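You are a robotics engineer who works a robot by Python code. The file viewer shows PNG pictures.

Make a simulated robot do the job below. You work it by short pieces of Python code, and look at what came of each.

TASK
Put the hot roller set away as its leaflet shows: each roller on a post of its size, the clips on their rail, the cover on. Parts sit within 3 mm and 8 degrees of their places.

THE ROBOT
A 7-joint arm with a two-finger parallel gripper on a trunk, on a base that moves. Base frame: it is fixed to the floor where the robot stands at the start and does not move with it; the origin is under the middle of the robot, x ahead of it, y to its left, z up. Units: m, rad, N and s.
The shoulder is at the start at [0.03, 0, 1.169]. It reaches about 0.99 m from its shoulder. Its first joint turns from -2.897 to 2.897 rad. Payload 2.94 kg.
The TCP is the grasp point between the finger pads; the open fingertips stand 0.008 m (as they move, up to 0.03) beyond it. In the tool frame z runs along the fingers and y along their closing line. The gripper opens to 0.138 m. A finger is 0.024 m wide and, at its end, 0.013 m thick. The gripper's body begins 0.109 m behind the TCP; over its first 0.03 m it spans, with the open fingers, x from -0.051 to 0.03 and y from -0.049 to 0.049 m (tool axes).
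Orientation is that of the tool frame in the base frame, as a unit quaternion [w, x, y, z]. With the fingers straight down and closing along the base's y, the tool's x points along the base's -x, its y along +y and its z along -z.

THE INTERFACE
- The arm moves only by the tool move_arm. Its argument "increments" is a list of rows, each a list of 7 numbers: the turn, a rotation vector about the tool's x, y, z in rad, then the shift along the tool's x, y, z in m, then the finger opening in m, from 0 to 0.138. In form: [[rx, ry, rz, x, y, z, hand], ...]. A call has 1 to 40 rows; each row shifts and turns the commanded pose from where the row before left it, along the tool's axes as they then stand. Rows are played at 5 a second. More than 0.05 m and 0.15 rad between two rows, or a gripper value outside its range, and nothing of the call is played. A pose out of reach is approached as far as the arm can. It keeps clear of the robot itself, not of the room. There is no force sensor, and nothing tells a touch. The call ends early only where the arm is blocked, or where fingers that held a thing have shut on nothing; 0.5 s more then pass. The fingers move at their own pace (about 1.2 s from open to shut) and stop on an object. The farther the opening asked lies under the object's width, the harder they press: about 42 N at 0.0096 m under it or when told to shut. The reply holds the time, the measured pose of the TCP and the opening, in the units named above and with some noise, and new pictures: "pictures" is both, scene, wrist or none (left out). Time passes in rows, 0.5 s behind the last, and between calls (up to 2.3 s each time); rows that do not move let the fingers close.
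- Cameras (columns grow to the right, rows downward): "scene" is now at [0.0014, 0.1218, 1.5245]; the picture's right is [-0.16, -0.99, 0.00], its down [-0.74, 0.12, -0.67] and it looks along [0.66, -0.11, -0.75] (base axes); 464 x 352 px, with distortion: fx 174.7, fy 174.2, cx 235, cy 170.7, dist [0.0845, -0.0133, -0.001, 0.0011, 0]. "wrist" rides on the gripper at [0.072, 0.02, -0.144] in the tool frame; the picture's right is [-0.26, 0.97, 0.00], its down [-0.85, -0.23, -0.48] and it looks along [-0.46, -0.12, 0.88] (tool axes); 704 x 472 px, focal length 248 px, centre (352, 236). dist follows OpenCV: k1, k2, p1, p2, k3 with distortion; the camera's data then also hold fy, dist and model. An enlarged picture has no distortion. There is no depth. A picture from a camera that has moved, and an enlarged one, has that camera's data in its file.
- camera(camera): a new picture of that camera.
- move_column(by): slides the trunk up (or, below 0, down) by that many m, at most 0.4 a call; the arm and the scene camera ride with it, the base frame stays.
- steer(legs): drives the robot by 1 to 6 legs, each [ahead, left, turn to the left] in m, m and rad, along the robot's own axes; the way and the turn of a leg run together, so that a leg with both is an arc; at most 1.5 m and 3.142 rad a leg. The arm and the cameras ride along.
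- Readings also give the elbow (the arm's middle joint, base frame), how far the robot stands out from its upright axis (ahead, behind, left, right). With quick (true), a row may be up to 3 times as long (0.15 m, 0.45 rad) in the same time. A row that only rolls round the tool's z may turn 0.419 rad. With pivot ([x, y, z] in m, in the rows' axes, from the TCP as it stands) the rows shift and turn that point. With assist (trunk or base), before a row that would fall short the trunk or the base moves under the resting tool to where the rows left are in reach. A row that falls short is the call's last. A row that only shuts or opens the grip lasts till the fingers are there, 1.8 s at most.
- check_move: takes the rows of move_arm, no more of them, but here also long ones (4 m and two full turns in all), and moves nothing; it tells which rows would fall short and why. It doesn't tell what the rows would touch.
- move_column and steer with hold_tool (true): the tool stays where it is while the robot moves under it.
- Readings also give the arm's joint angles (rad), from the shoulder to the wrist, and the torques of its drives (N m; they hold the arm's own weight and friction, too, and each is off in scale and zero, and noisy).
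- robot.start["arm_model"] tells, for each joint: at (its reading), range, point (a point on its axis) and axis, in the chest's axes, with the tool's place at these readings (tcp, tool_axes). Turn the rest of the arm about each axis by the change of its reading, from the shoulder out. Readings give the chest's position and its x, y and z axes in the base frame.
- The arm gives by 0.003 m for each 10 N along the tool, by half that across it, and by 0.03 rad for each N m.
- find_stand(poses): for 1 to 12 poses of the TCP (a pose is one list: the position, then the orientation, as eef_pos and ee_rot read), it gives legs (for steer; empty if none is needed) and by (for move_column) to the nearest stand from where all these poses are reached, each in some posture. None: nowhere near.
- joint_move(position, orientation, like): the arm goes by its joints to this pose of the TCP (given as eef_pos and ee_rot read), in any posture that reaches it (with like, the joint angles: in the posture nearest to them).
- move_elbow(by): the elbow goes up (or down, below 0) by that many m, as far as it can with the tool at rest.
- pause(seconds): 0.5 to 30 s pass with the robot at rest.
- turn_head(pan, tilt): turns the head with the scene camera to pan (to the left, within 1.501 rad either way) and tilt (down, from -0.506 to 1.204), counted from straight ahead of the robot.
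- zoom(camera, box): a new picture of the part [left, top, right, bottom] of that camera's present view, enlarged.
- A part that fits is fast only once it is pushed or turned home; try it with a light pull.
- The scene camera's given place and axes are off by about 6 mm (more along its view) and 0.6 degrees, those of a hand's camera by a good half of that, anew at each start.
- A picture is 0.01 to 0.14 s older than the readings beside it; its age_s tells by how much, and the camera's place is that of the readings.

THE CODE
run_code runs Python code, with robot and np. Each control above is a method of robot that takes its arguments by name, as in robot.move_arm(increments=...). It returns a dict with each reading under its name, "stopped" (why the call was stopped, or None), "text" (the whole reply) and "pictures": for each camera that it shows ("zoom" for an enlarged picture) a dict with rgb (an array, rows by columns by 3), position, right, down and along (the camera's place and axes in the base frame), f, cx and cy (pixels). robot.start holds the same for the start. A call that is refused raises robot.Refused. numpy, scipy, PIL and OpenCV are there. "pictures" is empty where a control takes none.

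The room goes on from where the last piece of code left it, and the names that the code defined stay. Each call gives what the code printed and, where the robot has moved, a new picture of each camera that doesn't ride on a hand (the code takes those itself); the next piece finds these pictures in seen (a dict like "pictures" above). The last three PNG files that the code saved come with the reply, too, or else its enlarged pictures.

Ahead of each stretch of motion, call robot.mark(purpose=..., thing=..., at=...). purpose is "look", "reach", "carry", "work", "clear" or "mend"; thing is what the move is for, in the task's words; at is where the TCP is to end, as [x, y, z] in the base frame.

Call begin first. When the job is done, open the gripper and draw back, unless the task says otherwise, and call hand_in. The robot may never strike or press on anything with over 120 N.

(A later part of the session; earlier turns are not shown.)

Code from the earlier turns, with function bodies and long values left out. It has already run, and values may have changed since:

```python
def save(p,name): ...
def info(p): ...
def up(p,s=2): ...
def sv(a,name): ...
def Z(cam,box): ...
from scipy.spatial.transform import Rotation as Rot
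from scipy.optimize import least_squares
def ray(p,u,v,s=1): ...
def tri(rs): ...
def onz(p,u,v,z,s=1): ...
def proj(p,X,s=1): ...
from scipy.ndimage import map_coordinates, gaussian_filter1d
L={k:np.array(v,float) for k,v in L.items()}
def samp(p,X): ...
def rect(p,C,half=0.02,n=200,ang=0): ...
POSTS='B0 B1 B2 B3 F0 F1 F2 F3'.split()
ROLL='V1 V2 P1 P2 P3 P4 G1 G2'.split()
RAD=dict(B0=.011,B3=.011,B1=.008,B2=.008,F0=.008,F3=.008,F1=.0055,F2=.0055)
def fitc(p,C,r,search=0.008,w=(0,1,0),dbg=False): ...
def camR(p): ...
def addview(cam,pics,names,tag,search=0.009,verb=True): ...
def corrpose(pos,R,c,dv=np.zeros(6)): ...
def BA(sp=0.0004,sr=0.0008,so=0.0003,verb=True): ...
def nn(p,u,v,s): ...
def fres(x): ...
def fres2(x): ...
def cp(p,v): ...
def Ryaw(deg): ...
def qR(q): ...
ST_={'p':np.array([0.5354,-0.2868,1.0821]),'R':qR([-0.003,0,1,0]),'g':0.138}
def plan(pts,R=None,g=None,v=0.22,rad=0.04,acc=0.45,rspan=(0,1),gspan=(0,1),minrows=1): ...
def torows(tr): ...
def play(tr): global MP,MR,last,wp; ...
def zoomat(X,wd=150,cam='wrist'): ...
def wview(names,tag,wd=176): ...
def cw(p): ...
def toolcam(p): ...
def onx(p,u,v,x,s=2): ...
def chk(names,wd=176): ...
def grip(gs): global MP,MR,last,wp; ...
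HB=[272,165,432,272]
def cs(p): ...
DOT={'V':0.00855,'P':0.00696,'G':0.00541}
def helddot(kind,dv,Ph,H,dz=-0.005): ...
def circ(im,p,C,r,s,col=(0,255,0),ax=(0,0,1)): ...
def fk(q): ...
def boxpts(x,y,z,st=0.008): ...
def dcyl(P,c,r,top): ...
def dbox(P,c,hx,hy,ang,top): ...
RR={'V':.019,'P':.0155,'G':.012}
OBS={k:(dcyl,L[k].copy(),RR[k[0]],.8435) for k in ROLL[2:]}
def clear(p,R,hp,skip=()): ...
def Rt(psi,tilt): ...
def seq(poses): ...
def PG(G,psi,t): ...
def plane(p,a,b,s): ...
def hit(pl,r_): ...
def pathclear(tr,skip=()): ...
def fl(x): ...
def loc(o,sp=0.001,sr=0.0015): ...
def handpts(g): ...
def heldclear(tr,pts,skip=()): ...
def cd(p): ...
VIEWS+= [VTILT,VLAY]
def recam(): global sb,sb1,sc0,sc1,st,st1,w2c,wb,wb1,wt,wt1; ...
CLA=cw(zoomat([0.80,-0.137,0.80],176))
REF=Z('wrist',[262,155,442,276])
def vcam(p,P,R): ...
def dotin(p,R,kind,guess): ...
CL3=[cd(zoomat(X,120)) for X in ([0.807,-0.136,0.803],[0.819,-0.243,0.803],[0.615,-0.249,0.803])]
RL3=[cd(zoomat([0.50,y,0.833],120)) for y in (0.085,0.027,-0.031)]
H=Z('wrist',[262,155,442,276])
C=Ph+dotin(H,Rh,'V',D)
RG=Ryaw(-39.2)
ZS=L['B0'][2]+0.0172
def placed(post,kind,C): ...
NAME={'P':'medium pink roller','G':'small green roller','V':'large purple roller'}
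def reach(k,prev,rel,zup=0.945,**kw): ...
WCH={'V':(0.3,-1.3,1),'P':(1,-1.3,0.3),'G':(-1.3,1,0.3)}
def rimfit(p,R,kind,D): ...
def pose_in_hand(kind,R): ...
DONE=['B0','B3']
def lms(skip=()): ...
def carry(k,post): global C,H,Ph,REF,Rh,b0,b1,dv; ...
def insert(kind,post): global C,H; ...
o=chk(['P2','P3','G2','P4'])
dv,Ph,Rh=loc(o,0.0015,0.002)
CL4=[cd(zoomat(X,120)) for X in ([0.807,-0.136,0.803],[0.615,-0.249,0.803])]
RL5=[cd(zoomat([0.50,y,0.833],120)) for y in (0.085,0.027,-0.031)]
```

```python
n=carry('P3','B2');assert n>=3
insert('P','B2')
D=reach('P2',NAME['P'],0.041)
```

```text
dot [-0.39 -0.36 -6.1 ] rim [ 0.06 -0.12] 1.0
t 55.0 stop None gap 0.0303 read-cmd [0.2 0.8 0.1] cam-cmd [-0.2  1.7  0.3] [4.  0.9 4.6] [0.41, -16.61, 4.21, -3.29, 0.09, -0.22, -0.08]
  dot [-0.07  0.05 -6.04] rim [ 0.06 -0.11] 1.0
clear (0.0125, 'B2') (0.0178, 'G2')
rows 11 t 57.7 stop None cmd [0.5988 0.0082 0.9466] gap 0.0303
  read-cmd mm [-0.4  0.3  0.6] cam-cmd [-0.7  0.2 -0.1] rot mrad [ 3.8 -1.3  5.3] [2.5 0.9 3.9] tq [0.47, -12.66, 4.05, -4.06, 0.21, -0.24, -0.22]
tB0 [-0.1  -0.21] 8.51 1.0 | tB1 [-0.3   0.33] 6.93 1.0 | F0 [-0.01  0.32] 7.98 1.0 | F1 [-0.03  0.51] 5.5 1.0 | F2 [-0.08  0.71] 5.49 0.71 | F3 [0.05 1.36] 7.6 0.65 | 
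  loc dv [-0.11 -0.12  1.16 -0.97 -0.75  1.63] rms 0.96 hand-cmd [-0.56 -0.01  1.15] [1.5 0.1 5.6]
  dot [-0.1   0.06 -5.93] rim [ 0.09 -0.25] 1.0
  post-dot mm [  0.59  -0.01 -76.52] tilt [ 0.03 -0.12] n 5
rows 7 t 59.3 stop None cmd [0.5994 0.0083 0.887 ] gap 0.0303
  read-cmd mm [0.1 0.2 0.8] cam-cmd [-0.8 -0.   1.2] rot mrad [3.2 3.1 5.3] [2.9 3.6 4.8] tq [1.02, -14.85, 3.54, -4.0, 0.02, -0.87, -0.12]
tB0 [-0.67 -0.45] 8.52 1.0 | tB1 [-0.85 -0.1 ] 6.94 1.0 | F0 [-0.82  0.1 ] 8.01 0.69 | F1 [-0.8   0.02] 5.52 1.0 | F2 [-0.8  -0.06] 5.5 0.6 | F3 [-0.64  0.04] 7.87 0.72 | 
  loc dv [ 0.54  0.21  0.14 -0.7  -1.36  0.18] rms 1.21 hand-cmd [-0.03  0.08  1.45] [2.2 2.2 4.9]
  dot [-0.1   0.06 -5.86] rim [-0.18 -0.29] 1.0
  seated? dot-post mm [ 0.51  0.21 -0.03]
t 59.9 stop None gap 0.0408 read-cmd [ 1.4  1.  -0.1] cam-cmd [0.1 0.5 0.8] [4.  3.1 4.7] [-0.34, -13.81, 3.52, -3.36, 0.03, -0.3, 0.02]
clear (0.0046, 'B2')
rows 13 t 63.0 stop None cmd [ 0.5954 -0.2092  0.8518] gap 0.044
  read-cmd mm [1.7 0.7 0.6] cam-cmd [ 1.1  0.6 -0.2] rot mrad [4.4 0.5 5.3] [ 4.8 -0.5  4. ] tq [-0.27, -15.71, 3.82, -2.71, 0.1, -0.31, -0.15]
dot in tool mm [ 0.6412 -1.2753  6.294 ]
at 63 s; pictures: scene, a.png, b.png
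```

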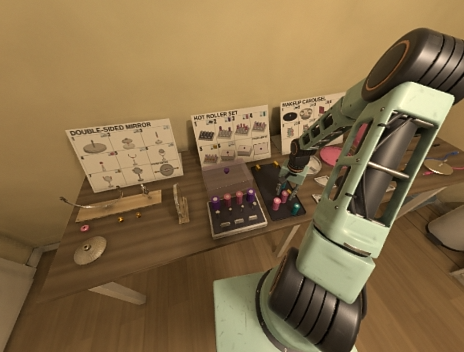

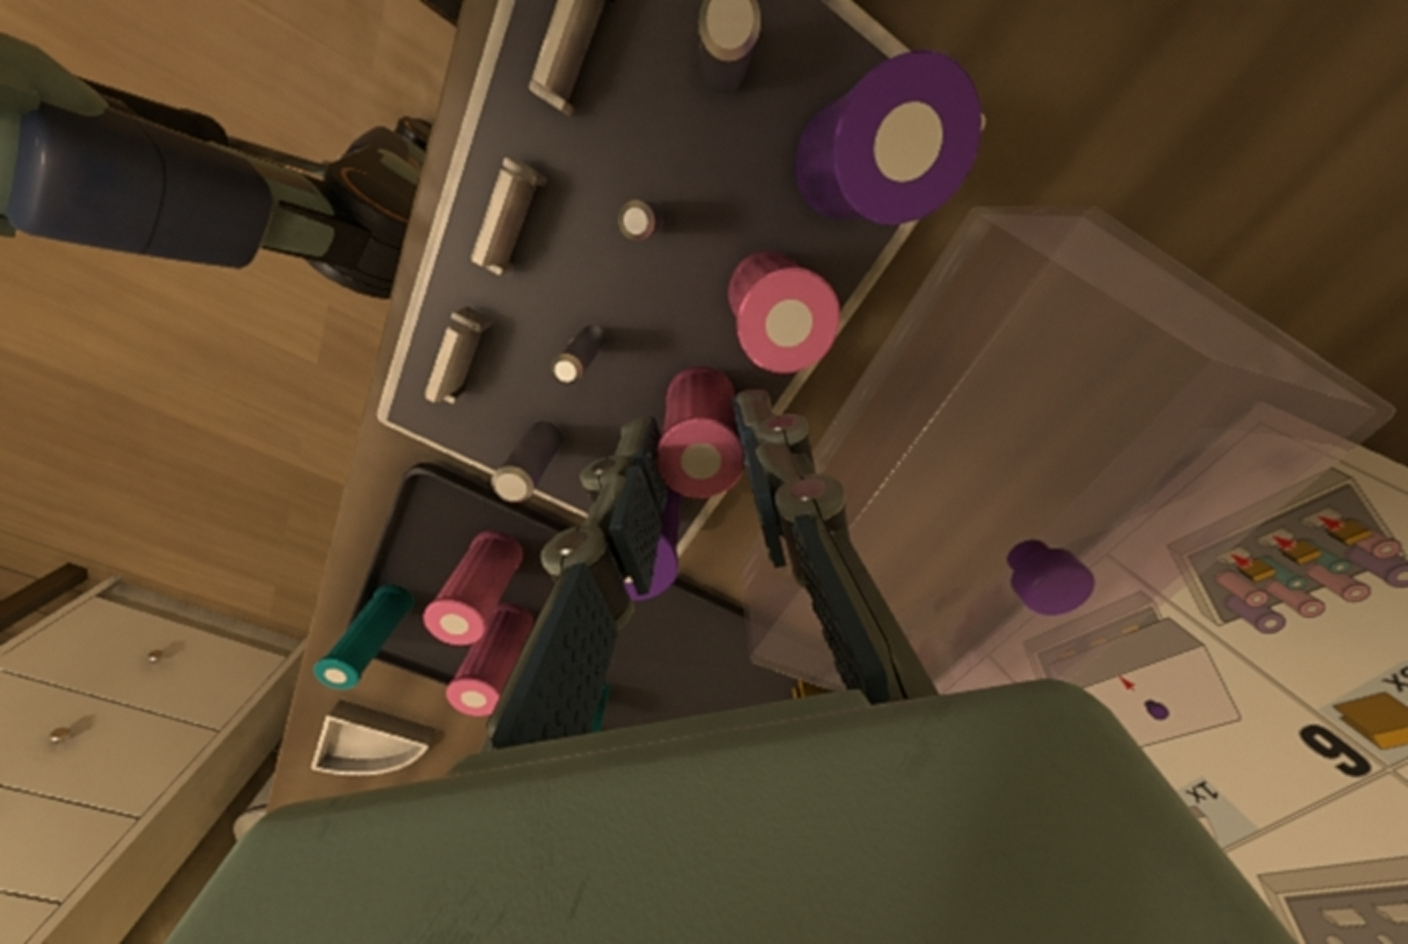

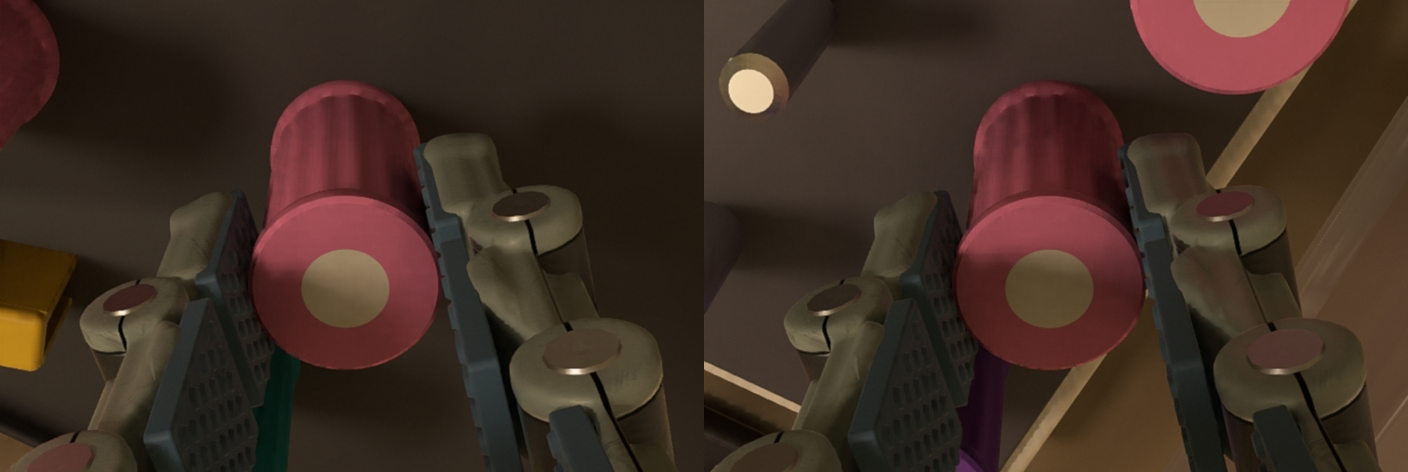

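```python
def lms(skip=()):return [('t'+k if k in DONE else k) for k in POSTS if k not in skip]+[k for k in ROLL if k in OBS]
n=carry('P2','F0')
```

```text
dot [-1.29 -0.6  -6.33] rim [ 0.17 -0.14] 1.0
t 64.1 stop None gap 0.0307 read-cmd [1.6 0.7 0.6] cam-cmd [ 1.2  0.7 -0.3] [ 4.9 -0.7  4.1] [0.11, -15.37, 4.17, -3.21, 0.16, -0.29, -0.09]
  dot [-0.43  0.37 -6.3 ] rim [ 0.12 -0.15] 1.0
clear (0.0124, 'F0') (0.0194, 'cC')
rows 14 t 67.4 stop None cmd [0.5345 0.1096 0.9469] gap 0.0307
  read-cmd mm [0.2 0.6 0.9] cam-cmd [-0.3  1.2  1. ] rot mrad [2.6 1.2 3.4] [ 3.  -0.6  3.3] tq [0.55, -11.17, 3.97, -3.87, 0.2, -0.34, -0.14]
tB1 [-0.9   1.45] 6.96 1.0 | tB2 [-0.88  1.81] 6.96 1.0 | tB3 [-1.45  2.4 ] 8.59 1.0 | G1 [-0.74  2.05] 5.49 1.0 | 
  loc dv [-0.07 -1.2   1.17  1.09 -1.63  0.8 ] rms 1.14 hand-cmd [-0.1   0.19  2.14] [ 4.1 -2.2  4.1]
  dot [-0.42  0.39 -6.23] rim [ 0.17 -0.14] 1.0
  post-dot mm [  0.09  -0.2  -77.37] tilt [ 0. -0.] n 4
at 67 s; pictures: scene, a.png, b.png
```

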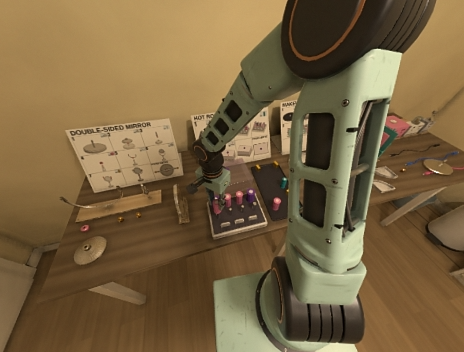

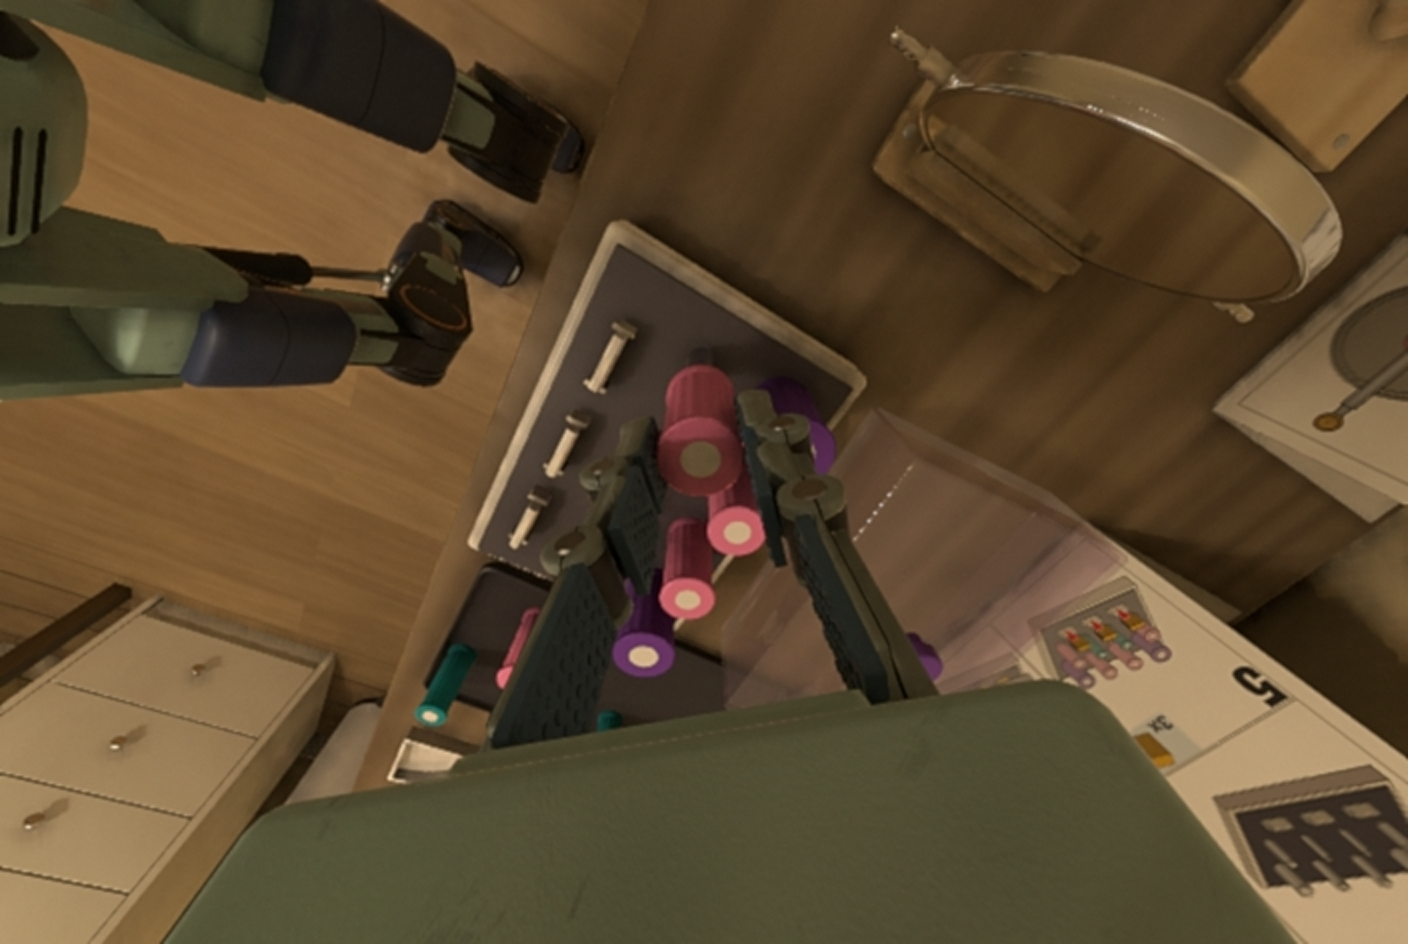

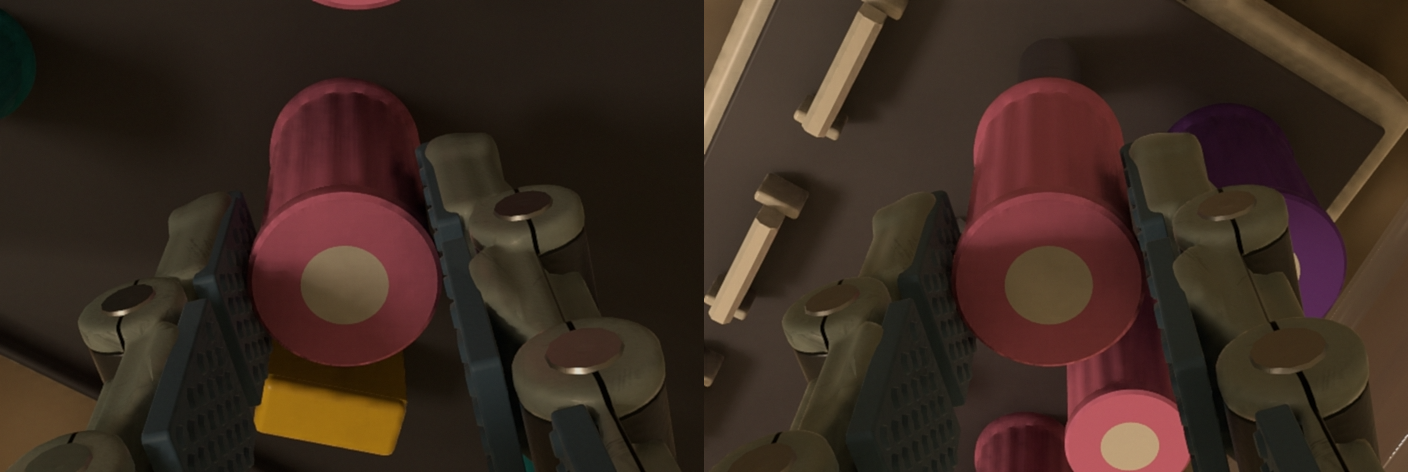

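```python
RL6=[cd(zoomat([0.50,y,0.833],120)) for y in (0.085,0.027,-0.031)]
C[2]-=0.0012
insert('P','F0')
D=reach('P1',NAME['P'],0.041);assert np.linalg.norm(D[:2])<0.0025
n=carry('P1','F3')
```

```text
rows 7 t 69.1 stop None cmd [0.5346 0.1094 0.8875] gap 0.0307
  read-cmd mm [1.4 0.7 0.4] cam-cmd [-1.1  0.9  0.7] rot mrad [2.6 1.2 5.3] [3.6 1.4 2.4] tq [-0.14, -11.21, 2.59, -2.03, -0.02, -0.29, -0.06]
tB1 [-2.03  1.39] 6.94 1.0 | tB2 [-2.07  1.81] 6.95 1.0 | 
  loc dv [ 1.13 -0.49  1.1  -0.29 -0.48  0.06] rms 0.07 hand-cmd [0.15 0.42 1.88] [3.4 0.9 2.5]
  dot [-0.28  0.17 -6.44] rim [-0.28  0.18] 1.0
  seated? dot-post mm [0.4  0.01 0.33]
t 69.9 stop None gap 0.0404 read-cmd [1.2 0.6 0.4] cam-cmd [-1.2  0.9  0.8] [3.8 0.3 2.2] [0.18, -12.09, 3.62, -2.7, 0.12, -0.26, -0.11]
clear (0.0049, 'F0')
rows 14 t 73.1 stop None cmd [ 0.5629 -0.16    0.8518] gap 0.0436
  read-cmd mm [ 1.5  0.2 -0.4] cam-cmd [0.6 0.5 0.7] rot mrad [-3.8  1.3  5.3] [-3.7  1.2  6. ] tq [0.65, -14.33, 3.48, -2.05, 0.11, -0.38, -0.1]
dot in tool mm [ 0.7624 -1.0618  6.2835]
  dot [-1.26 -0.34 -6.28] rim [ 0.06 -0.33] 1.0
t 74.0 stop None gap 0.0305 read-cmd [ 1.   0.2 -0.2] cam-cmd [1.2 0.7 1.1] [-3.1 -0.9  6.9] [0.53, -13.58, 3.72, -2.6, 0.11, -0.15, -0.12]
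  dot [-0.29  0.15 -6.36] rim [ 0.16 -0.3 ] 1.0
clear (0.0125, 'F3') (0.0364, 'B3')
rows 9 t 76.3 stop None cmd [ 0.5506 -0.0511  0.9469] gap 0.0305
  read-cmd mm [-0.   1.4  0.1] cam-cmd [1.6 0.9 1.2] rot mrad [-4.4 -0.5  5.3] [-2.  -0.9  5.8] tq [0.77, -11.14, 3.98, -3.6, 0.26, -0.21, -0.17]
tB0 [1.39 0.32] 8.57 1.0 | tB1 [1.23 0.47] 6.98 1.0 | tB2 [1.33 0.61] 6.98 1.0 | F1 [1.38 0.82] 5.55 1.0 | F2 [1.41 0.74] 5.55 1.0 | G1 [1.37 0.64] 5.49 1.0 | G2 [1.56 0.57] 5.51 1.0 | 
  loc dv [-1.42 -1.07  0.46  1.68  0.38  0.44] rms 0.83 hand-cmd [0.12 0.14 1.55] [-0.3 -0.5  6.2]
  dot [-0.21  0.02 -6.62] rim [0.07 0.01] 1.0
  post-dot mm [ -0.19  -0.01 -76.5 ] tilt [0.01 0.34] n 7
at 76 s; pictures: scene, a.png, b.png
```

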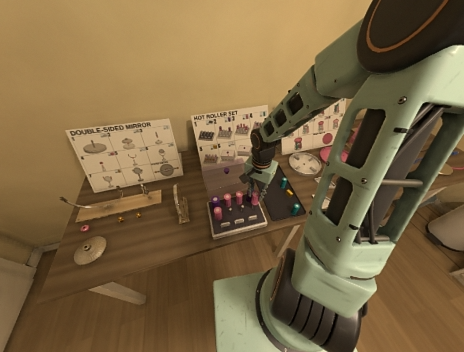

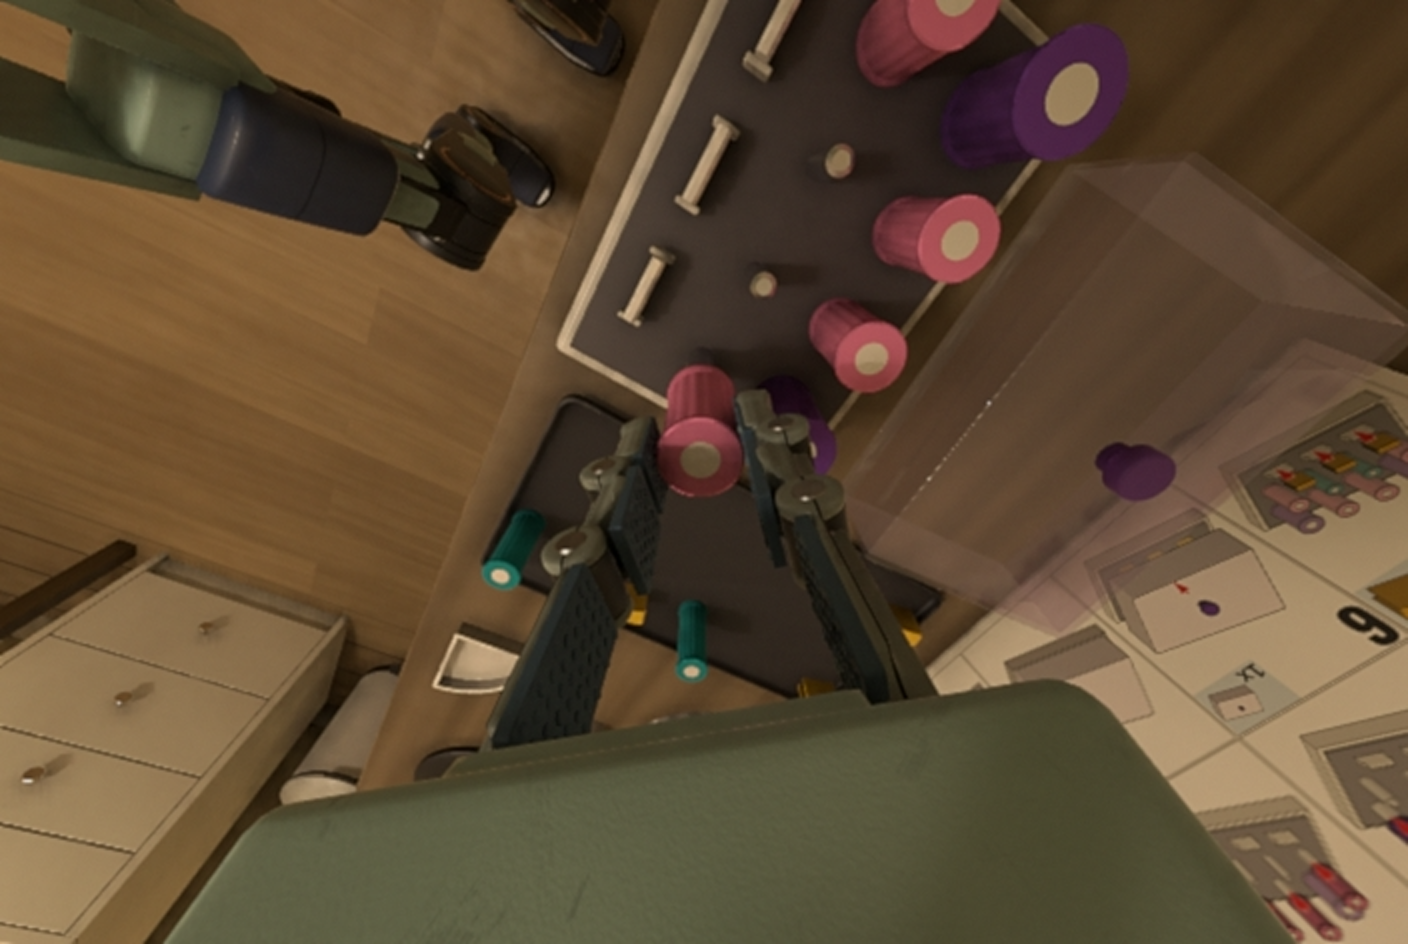

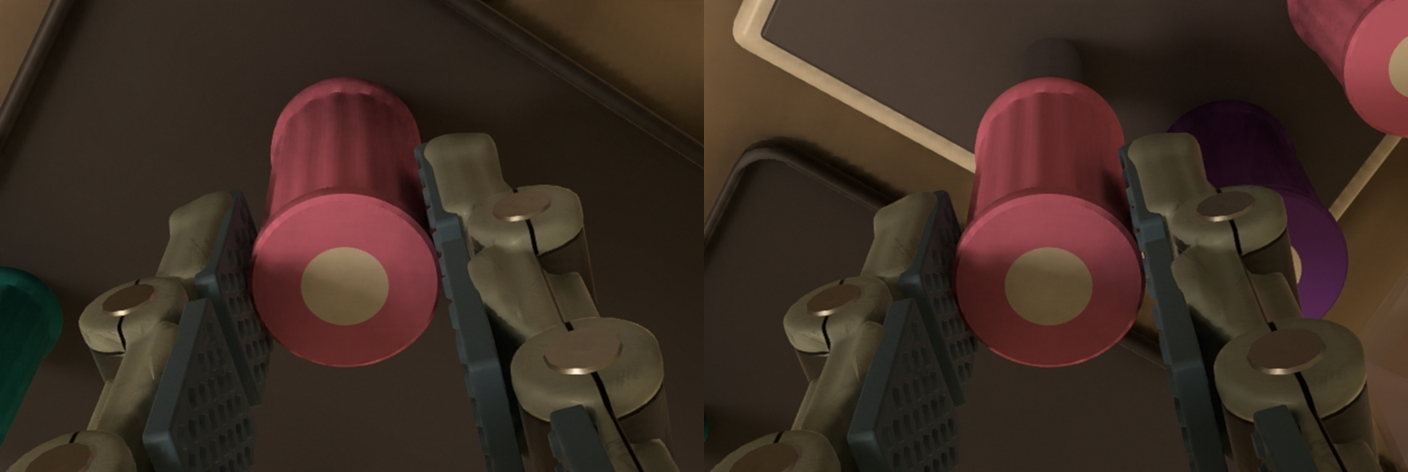

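```python
RL7=[cd(zoomat([0.50,y,0.833],120)) for y in (0.075,0.027,-0.031)];FULL7=cd(wp)
DK7=cd(zoomat([0.4865,-0.088,0.8195],120))
C[2]-=0.0005
insert('P','F3')
D=reach('G2',NAME['P'],0.041);assert np.linalg.norm(D[:2])<0.0025
n=carry('G2','F1')
```

```text
rows 7 t 78.0 stop None cmd [ 0.5504 -0.0515  0.8878] gap 0.0305
  read-cmd mm [-0.7  1.5 -0.7] cam-cmd [ 1.2 -0.   0.5] rot mrad [-1.9  0.7  5.3] [-1.3 -0.1  5.8] tq [0.33, -12.59, 3.47, -2.14, 0.09, -0.38, -0.04]
tB0 [ 0.09 -1.74] 8.5 1.0 | tB1 [-0.11 -1.29] 6.93 1.0 | tB2 [-0.07 -0.86] 6.93 1.0 | F1 [ 0.4  -0.78] 5.52 0.9 | F2 [ 0.39 -0.71] 5.51 0.88 | G1 [ 0.28 -0.2 ] 5.46 1.0 | 
  loc dv [-0.82  0.36  1.04  2.22 -1.14  1.31] rms 0.97 hand-cmd [0.59 0.74 1.47] [ 1.  -1.3  7.1]
  dot [-0.26  0.11 -6.33] rim [ 0.21 -0.04] 1.0
  seated? dot-post mm [0.42 0.35 0.32]
t 78.8 stop None gap 0.0407 read-cmd [-0.6  1.4 -0.8] cam-cmd [ 1.2 -0.   0.4] [-1.3 -0.3  5.5] [-0.08, -12.09, 3.53, -2.34, 0.11, -0.22, -0.08]
clear (0.0047, 'F3')
rows 13 t 81.9 stop None cmd [ 0.6774 -0.2363  0.8519] gap 0.0382
  read-cmd mm [ 1.6  1.5 -0.2] cam-cmd [ 1.8  1.1 -0.5] rot mrad [ 0.5 -4.4  7.1] [ 2.6 -3.   4.1] tq [-0.74, -18.03, 5.03, -3.9, 0.21, -0.13, 0.01]
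dot in tool mm [ 0.8035 -1.7391  6.6288]
  dot [-1.72 -0.84 -6.63] rim [ 0.09 -0.18] 1.0
t 83.0 stop None gap 0.0238 read-cmd [1.2 1.7 0.2] cam-cmd [ 0.6  0.7 -0.1] [ 2.5 -3.9  4.2] [0.35, -17.57, 5.54, -4.02, 0.16, -0.18, -0.13]
  dot [ 0.05 -0.04 -6.47] rim [ 0.13 -0.19] 1.0
clear (0.0119, 'F1') (0.0242, 'cC')
rows 14 t 86.3 stop None cmd [0.5395 0.0564 0.9471] gap 0.0238
  read-cmd mm [0.4 1.2 0.3] cam-cmd [ 0.4  0.9 -0.7] rot mrad [ 0.5 -4.4  7.1] [ 0.8 -3.6  4.8] tq [0.77, -10.41, 4.24, -3.36, 0.27, -0.32, -0.19]
tB0 [-0.63 -0.03] 8.51 1.0 | tB2 [-0.85  1.17] 6.94 0.92 | tB3 [-1.44  1.96] 8.55 1.0 | tF0 [-0.29  0.07] 6.92 1.0 | G1 [-0.34  2.12] 5.46 1.0 | 
  loc dv [-0.58 -0.37  2.13  1.57 -1.74  0.91] rms 1.25 hand-cmd [0.17 0.78 1.37] [ 2.4 -5.4  5.7]
  dot [ 0.    0.06 -6.23] rim [ 0.24 -0.24] 1.0
  post-dot mm [ -0.12  -0.88 -76.78] tilt [ 0.15 -0.06] n 5
at 86 s; pictures: scene, a.png, b.png
```

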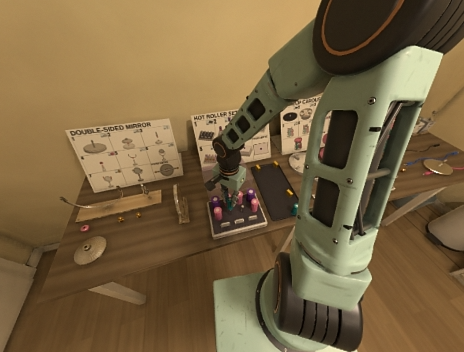

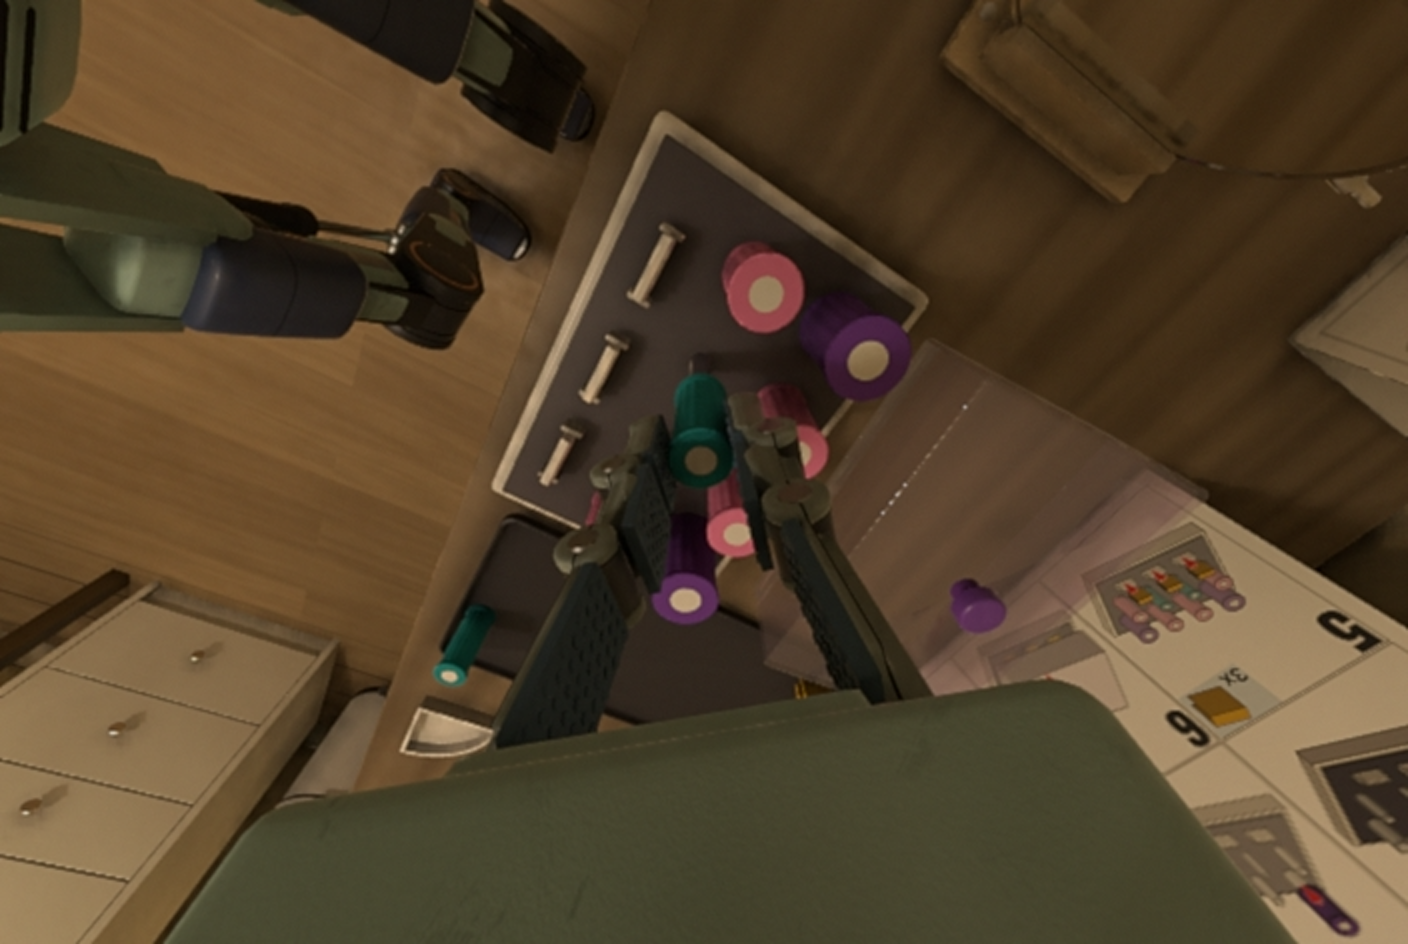

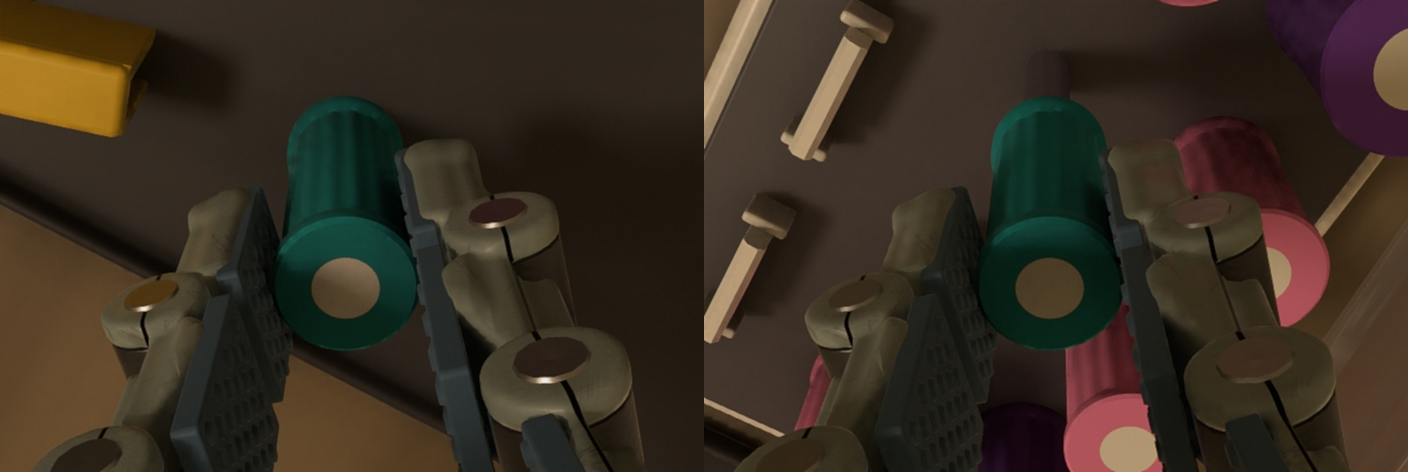

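```python
RL8=[cd(zoomat([0.50,y,0.833],120)) for y in (0.085,0.027,-0.031)]
C[2]-=0.0006
insert('G','F1')
ST_['p']=ST_['p']+[0.0006,0.0006,0]
D=reach('G1',NAME['G'],0.034);assert np.linalg.norm(D[:2])<0.0025
n=carry('G1','F2')
```

```text
rows 7 t 88.0 stop None cmd [0.5392 0.0556 0.8876] gap 0.0238
  read-cmd mm [-0.3  2.9  0.1] cam-cmd [0.8 0.2 0.1] rot mrad [ 3.1 -3.2  7.1] [ 1.5 -1.5  3.8] tq [0.38, -12.36, 2.83, -2.24, 0.06, -0.33, -0.07]
tB0 [-0.57 -1.19] 8.48 1.0 | tB2 [-0.81  0.07] 6.92 1.0 | tB3 [-1.41  0.86] 8.52 1.0 | tF0 [-0.16 -1.04] 6.91 1.0 | G1 [-0.4   0.06] 5.46 1.0 | 
  loc dv [-0.79  0.62  1.64  2.69 -2.6   1.7 ] rms 1.30 hand-cmd [0.53 1.26 1.72] [ 4.2 -4.1  5.5]
  dot [ 0.18 -0.15 -6.56] rim [-0.09  0.1 ] 1.0
  seated? dot-post mm [0.39 0.33 0.22]
t 88.5 stop None gap 0.0346 read-cmd [-0.9  2.3 -0. ] cam-cmd [ 0.1 -0.5  0. ] [ 1.8 -1.7  3.6] [-0.18, -11.88, 4.15, -1.93, 0.11, -0.24, -0.06]
clear (0.005, 'F1')
rows 14 t 91.8 stop None cmd [ 0.5252 -0.2364  0.8518] gap 0.0374
  read-cmd mm [-0.2 -0.   1. ] cam-cmd [-0.   0.1  0.4] rot mrad [-3.2 -3.1  7.1] [-0.7 -2.6  5.6] tq [0.18, -13.94, 3.96, -2.02, 0.16, -0.32, 0.01]
dot in tool mm [-0.3214 -0.1159  6.0759]
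  dot [ 0.17 -0.29 -6.07] rim [ 0.2  -0.29] 1.0
t 92.7 stop None gap 0.0235 read-cmd [-0.1 -0.   0.9] cam-cmd [0.3 0.5 0.9] [-0.6 -1.9 -0.8] [0.42, -13.04, 3.53, -2.41, 0.09, -0.23, -0.13]
  dot [ 0.36 -0.32 -6.03] rim [ 0.06 -0.32] 1.0
clear (0.0119, 'F2') (0.0379, 'F3')
rows 12 t 95.5 stop None cmd [0.5446 0.003  0.9466] gap 0.0235
  read-cmd mm [ 0.2  1.2 -0.5] cam-cmd [-0.3  0.9 -0.6] rot mrad [-0.7 -1.9 -1.1] [-0.4 -1.9  0.7] tq [0.56, -10.39, 3.75, -3.42, 0.18, -0.29, -0.06]
tB0 [-0.5  -0.32] 8.55 1.0 | tB1 [-0.64 -0.01] 6.96 1.0 | tB3 [-1.05  0.7 ] 8.57 0.81 | tF0 [-0.46 -0.28] 6.96 1.0 | tF1 [-0.4   0.12] 5.41 1.0 | 
  loc dv [ 0.18  0.18  1.22 -1.13  0.04  1.15] rms 0.55 hand-cmd [-0.07  0.97  0.68] [-1.6 -1.8  1.9]
  dot [ 0.41 -0.38 -6.15] rim [ 0.01 -0.34] 1.0
  post-dot mm [  0.02  -0.9  -75.77] tilt [-0.19 -0.05] n 5
at 96 s; pictures: scene, a.png, b.png
```

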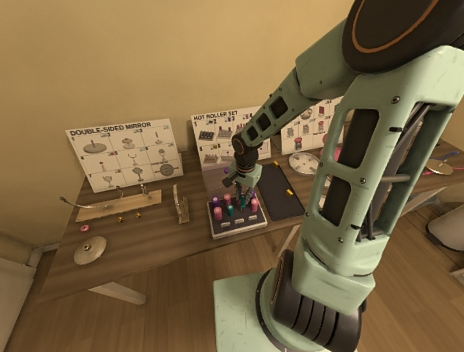

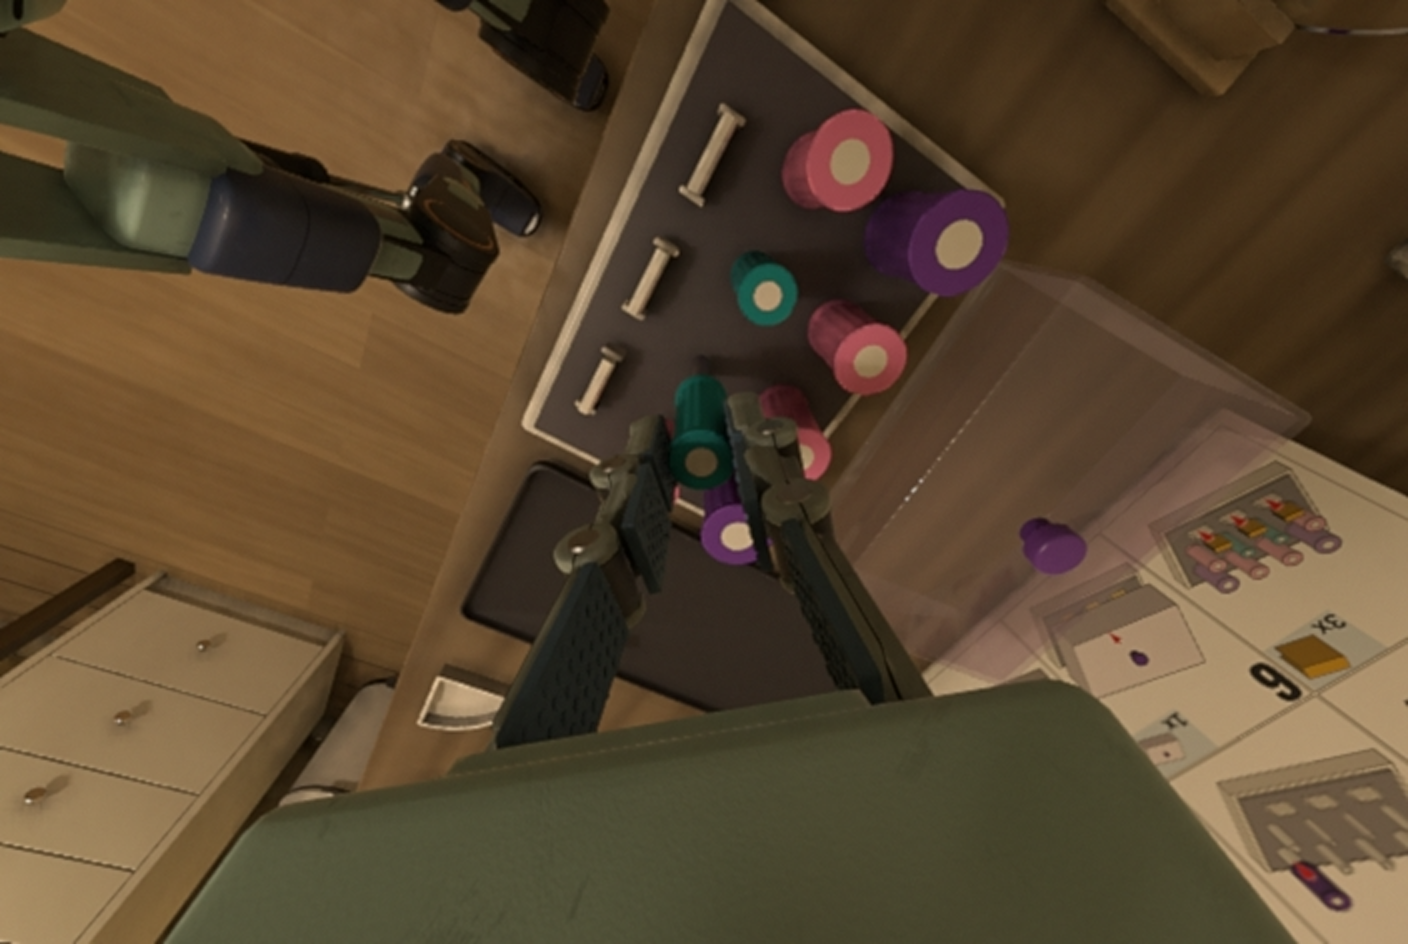

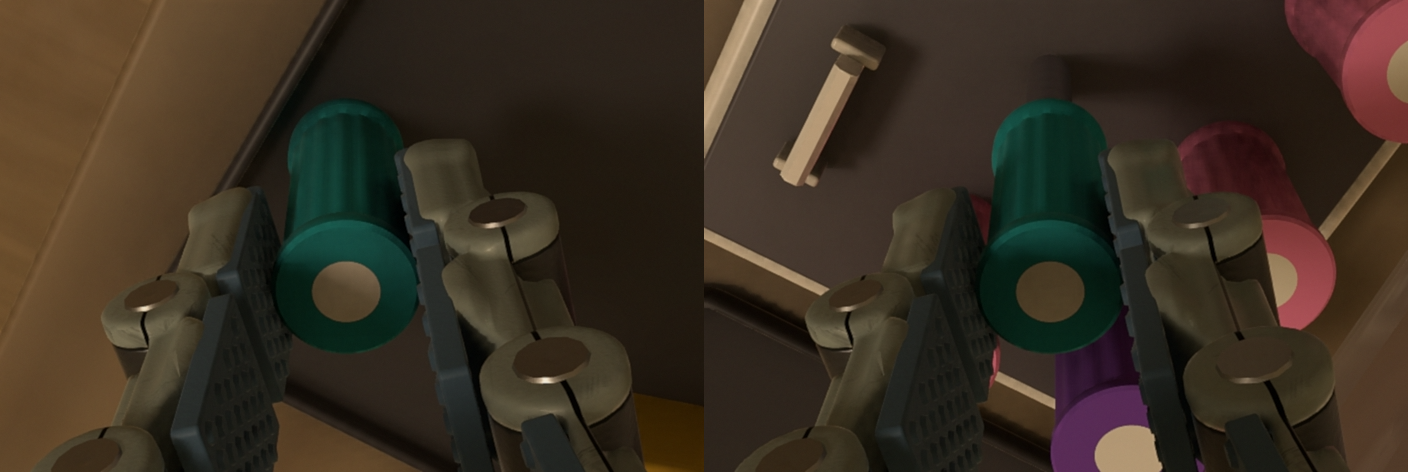

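```python
RL9=[cd(zoomat([0.50,y,0.833],120)) for y in (0.085,0.027,-0.031)]
insert('G','F2')
sv(np.vstack([np.hstack([RL7[1]['rgb'],RL5[1]['rgb']]),np.hstack([RL3[1]['rgb'],RL6[1]['rgb']])]),'a.png')
sv(np.vstack([np.hstack([CL4[0]['rgb'],CL4[1]['rgb']]),np.hstack([CL3[0]['rgb'],CL3[1]['rgb']])]),'b.png')
sv(up(CLA,2),'c.png')
```

```text
rows 7 t 97.3 stop None cmd [0.5449 0.0022 0.8877] gap 0.0235
  read-cmd mm [0.2 1.9 0.4] cam-cmd [-1.9  1.3 -0.4] rot mrad [ 0.   0.  -1.1] [ 1.1 -0.4 -0.2] tq [-0.08, -12.07, 3.16, -2.61, -0.03, -0.35, 0.0]
tB0 [-2.05 -0.27] 8.47 1.0 | tB1 [-2.34  0.43] 6.9 1.0 | tB3 [-3.04  2.1 ] 8.49 1.0 | tF0 [-1.61 -0.12] 6.89 1.0 | tF1 [-1.66  0.66] 5.36 1.0 | 
  loc dv [ 1.06 -0.23  2.07 -2.07 -0.27  2.  ] rms 0.55 hand-cmd [-0.67  0.88  1.82] [-0.9 -0.7  1.8]
  dot [ 0.54 -0.6  -6.36] rim [-0.24  0.12] 1.0
  seated? dot-post mm [-0.27 -0.25  0.53]
at 97 s; pictures: scene, a.png, b.png, c.png
```

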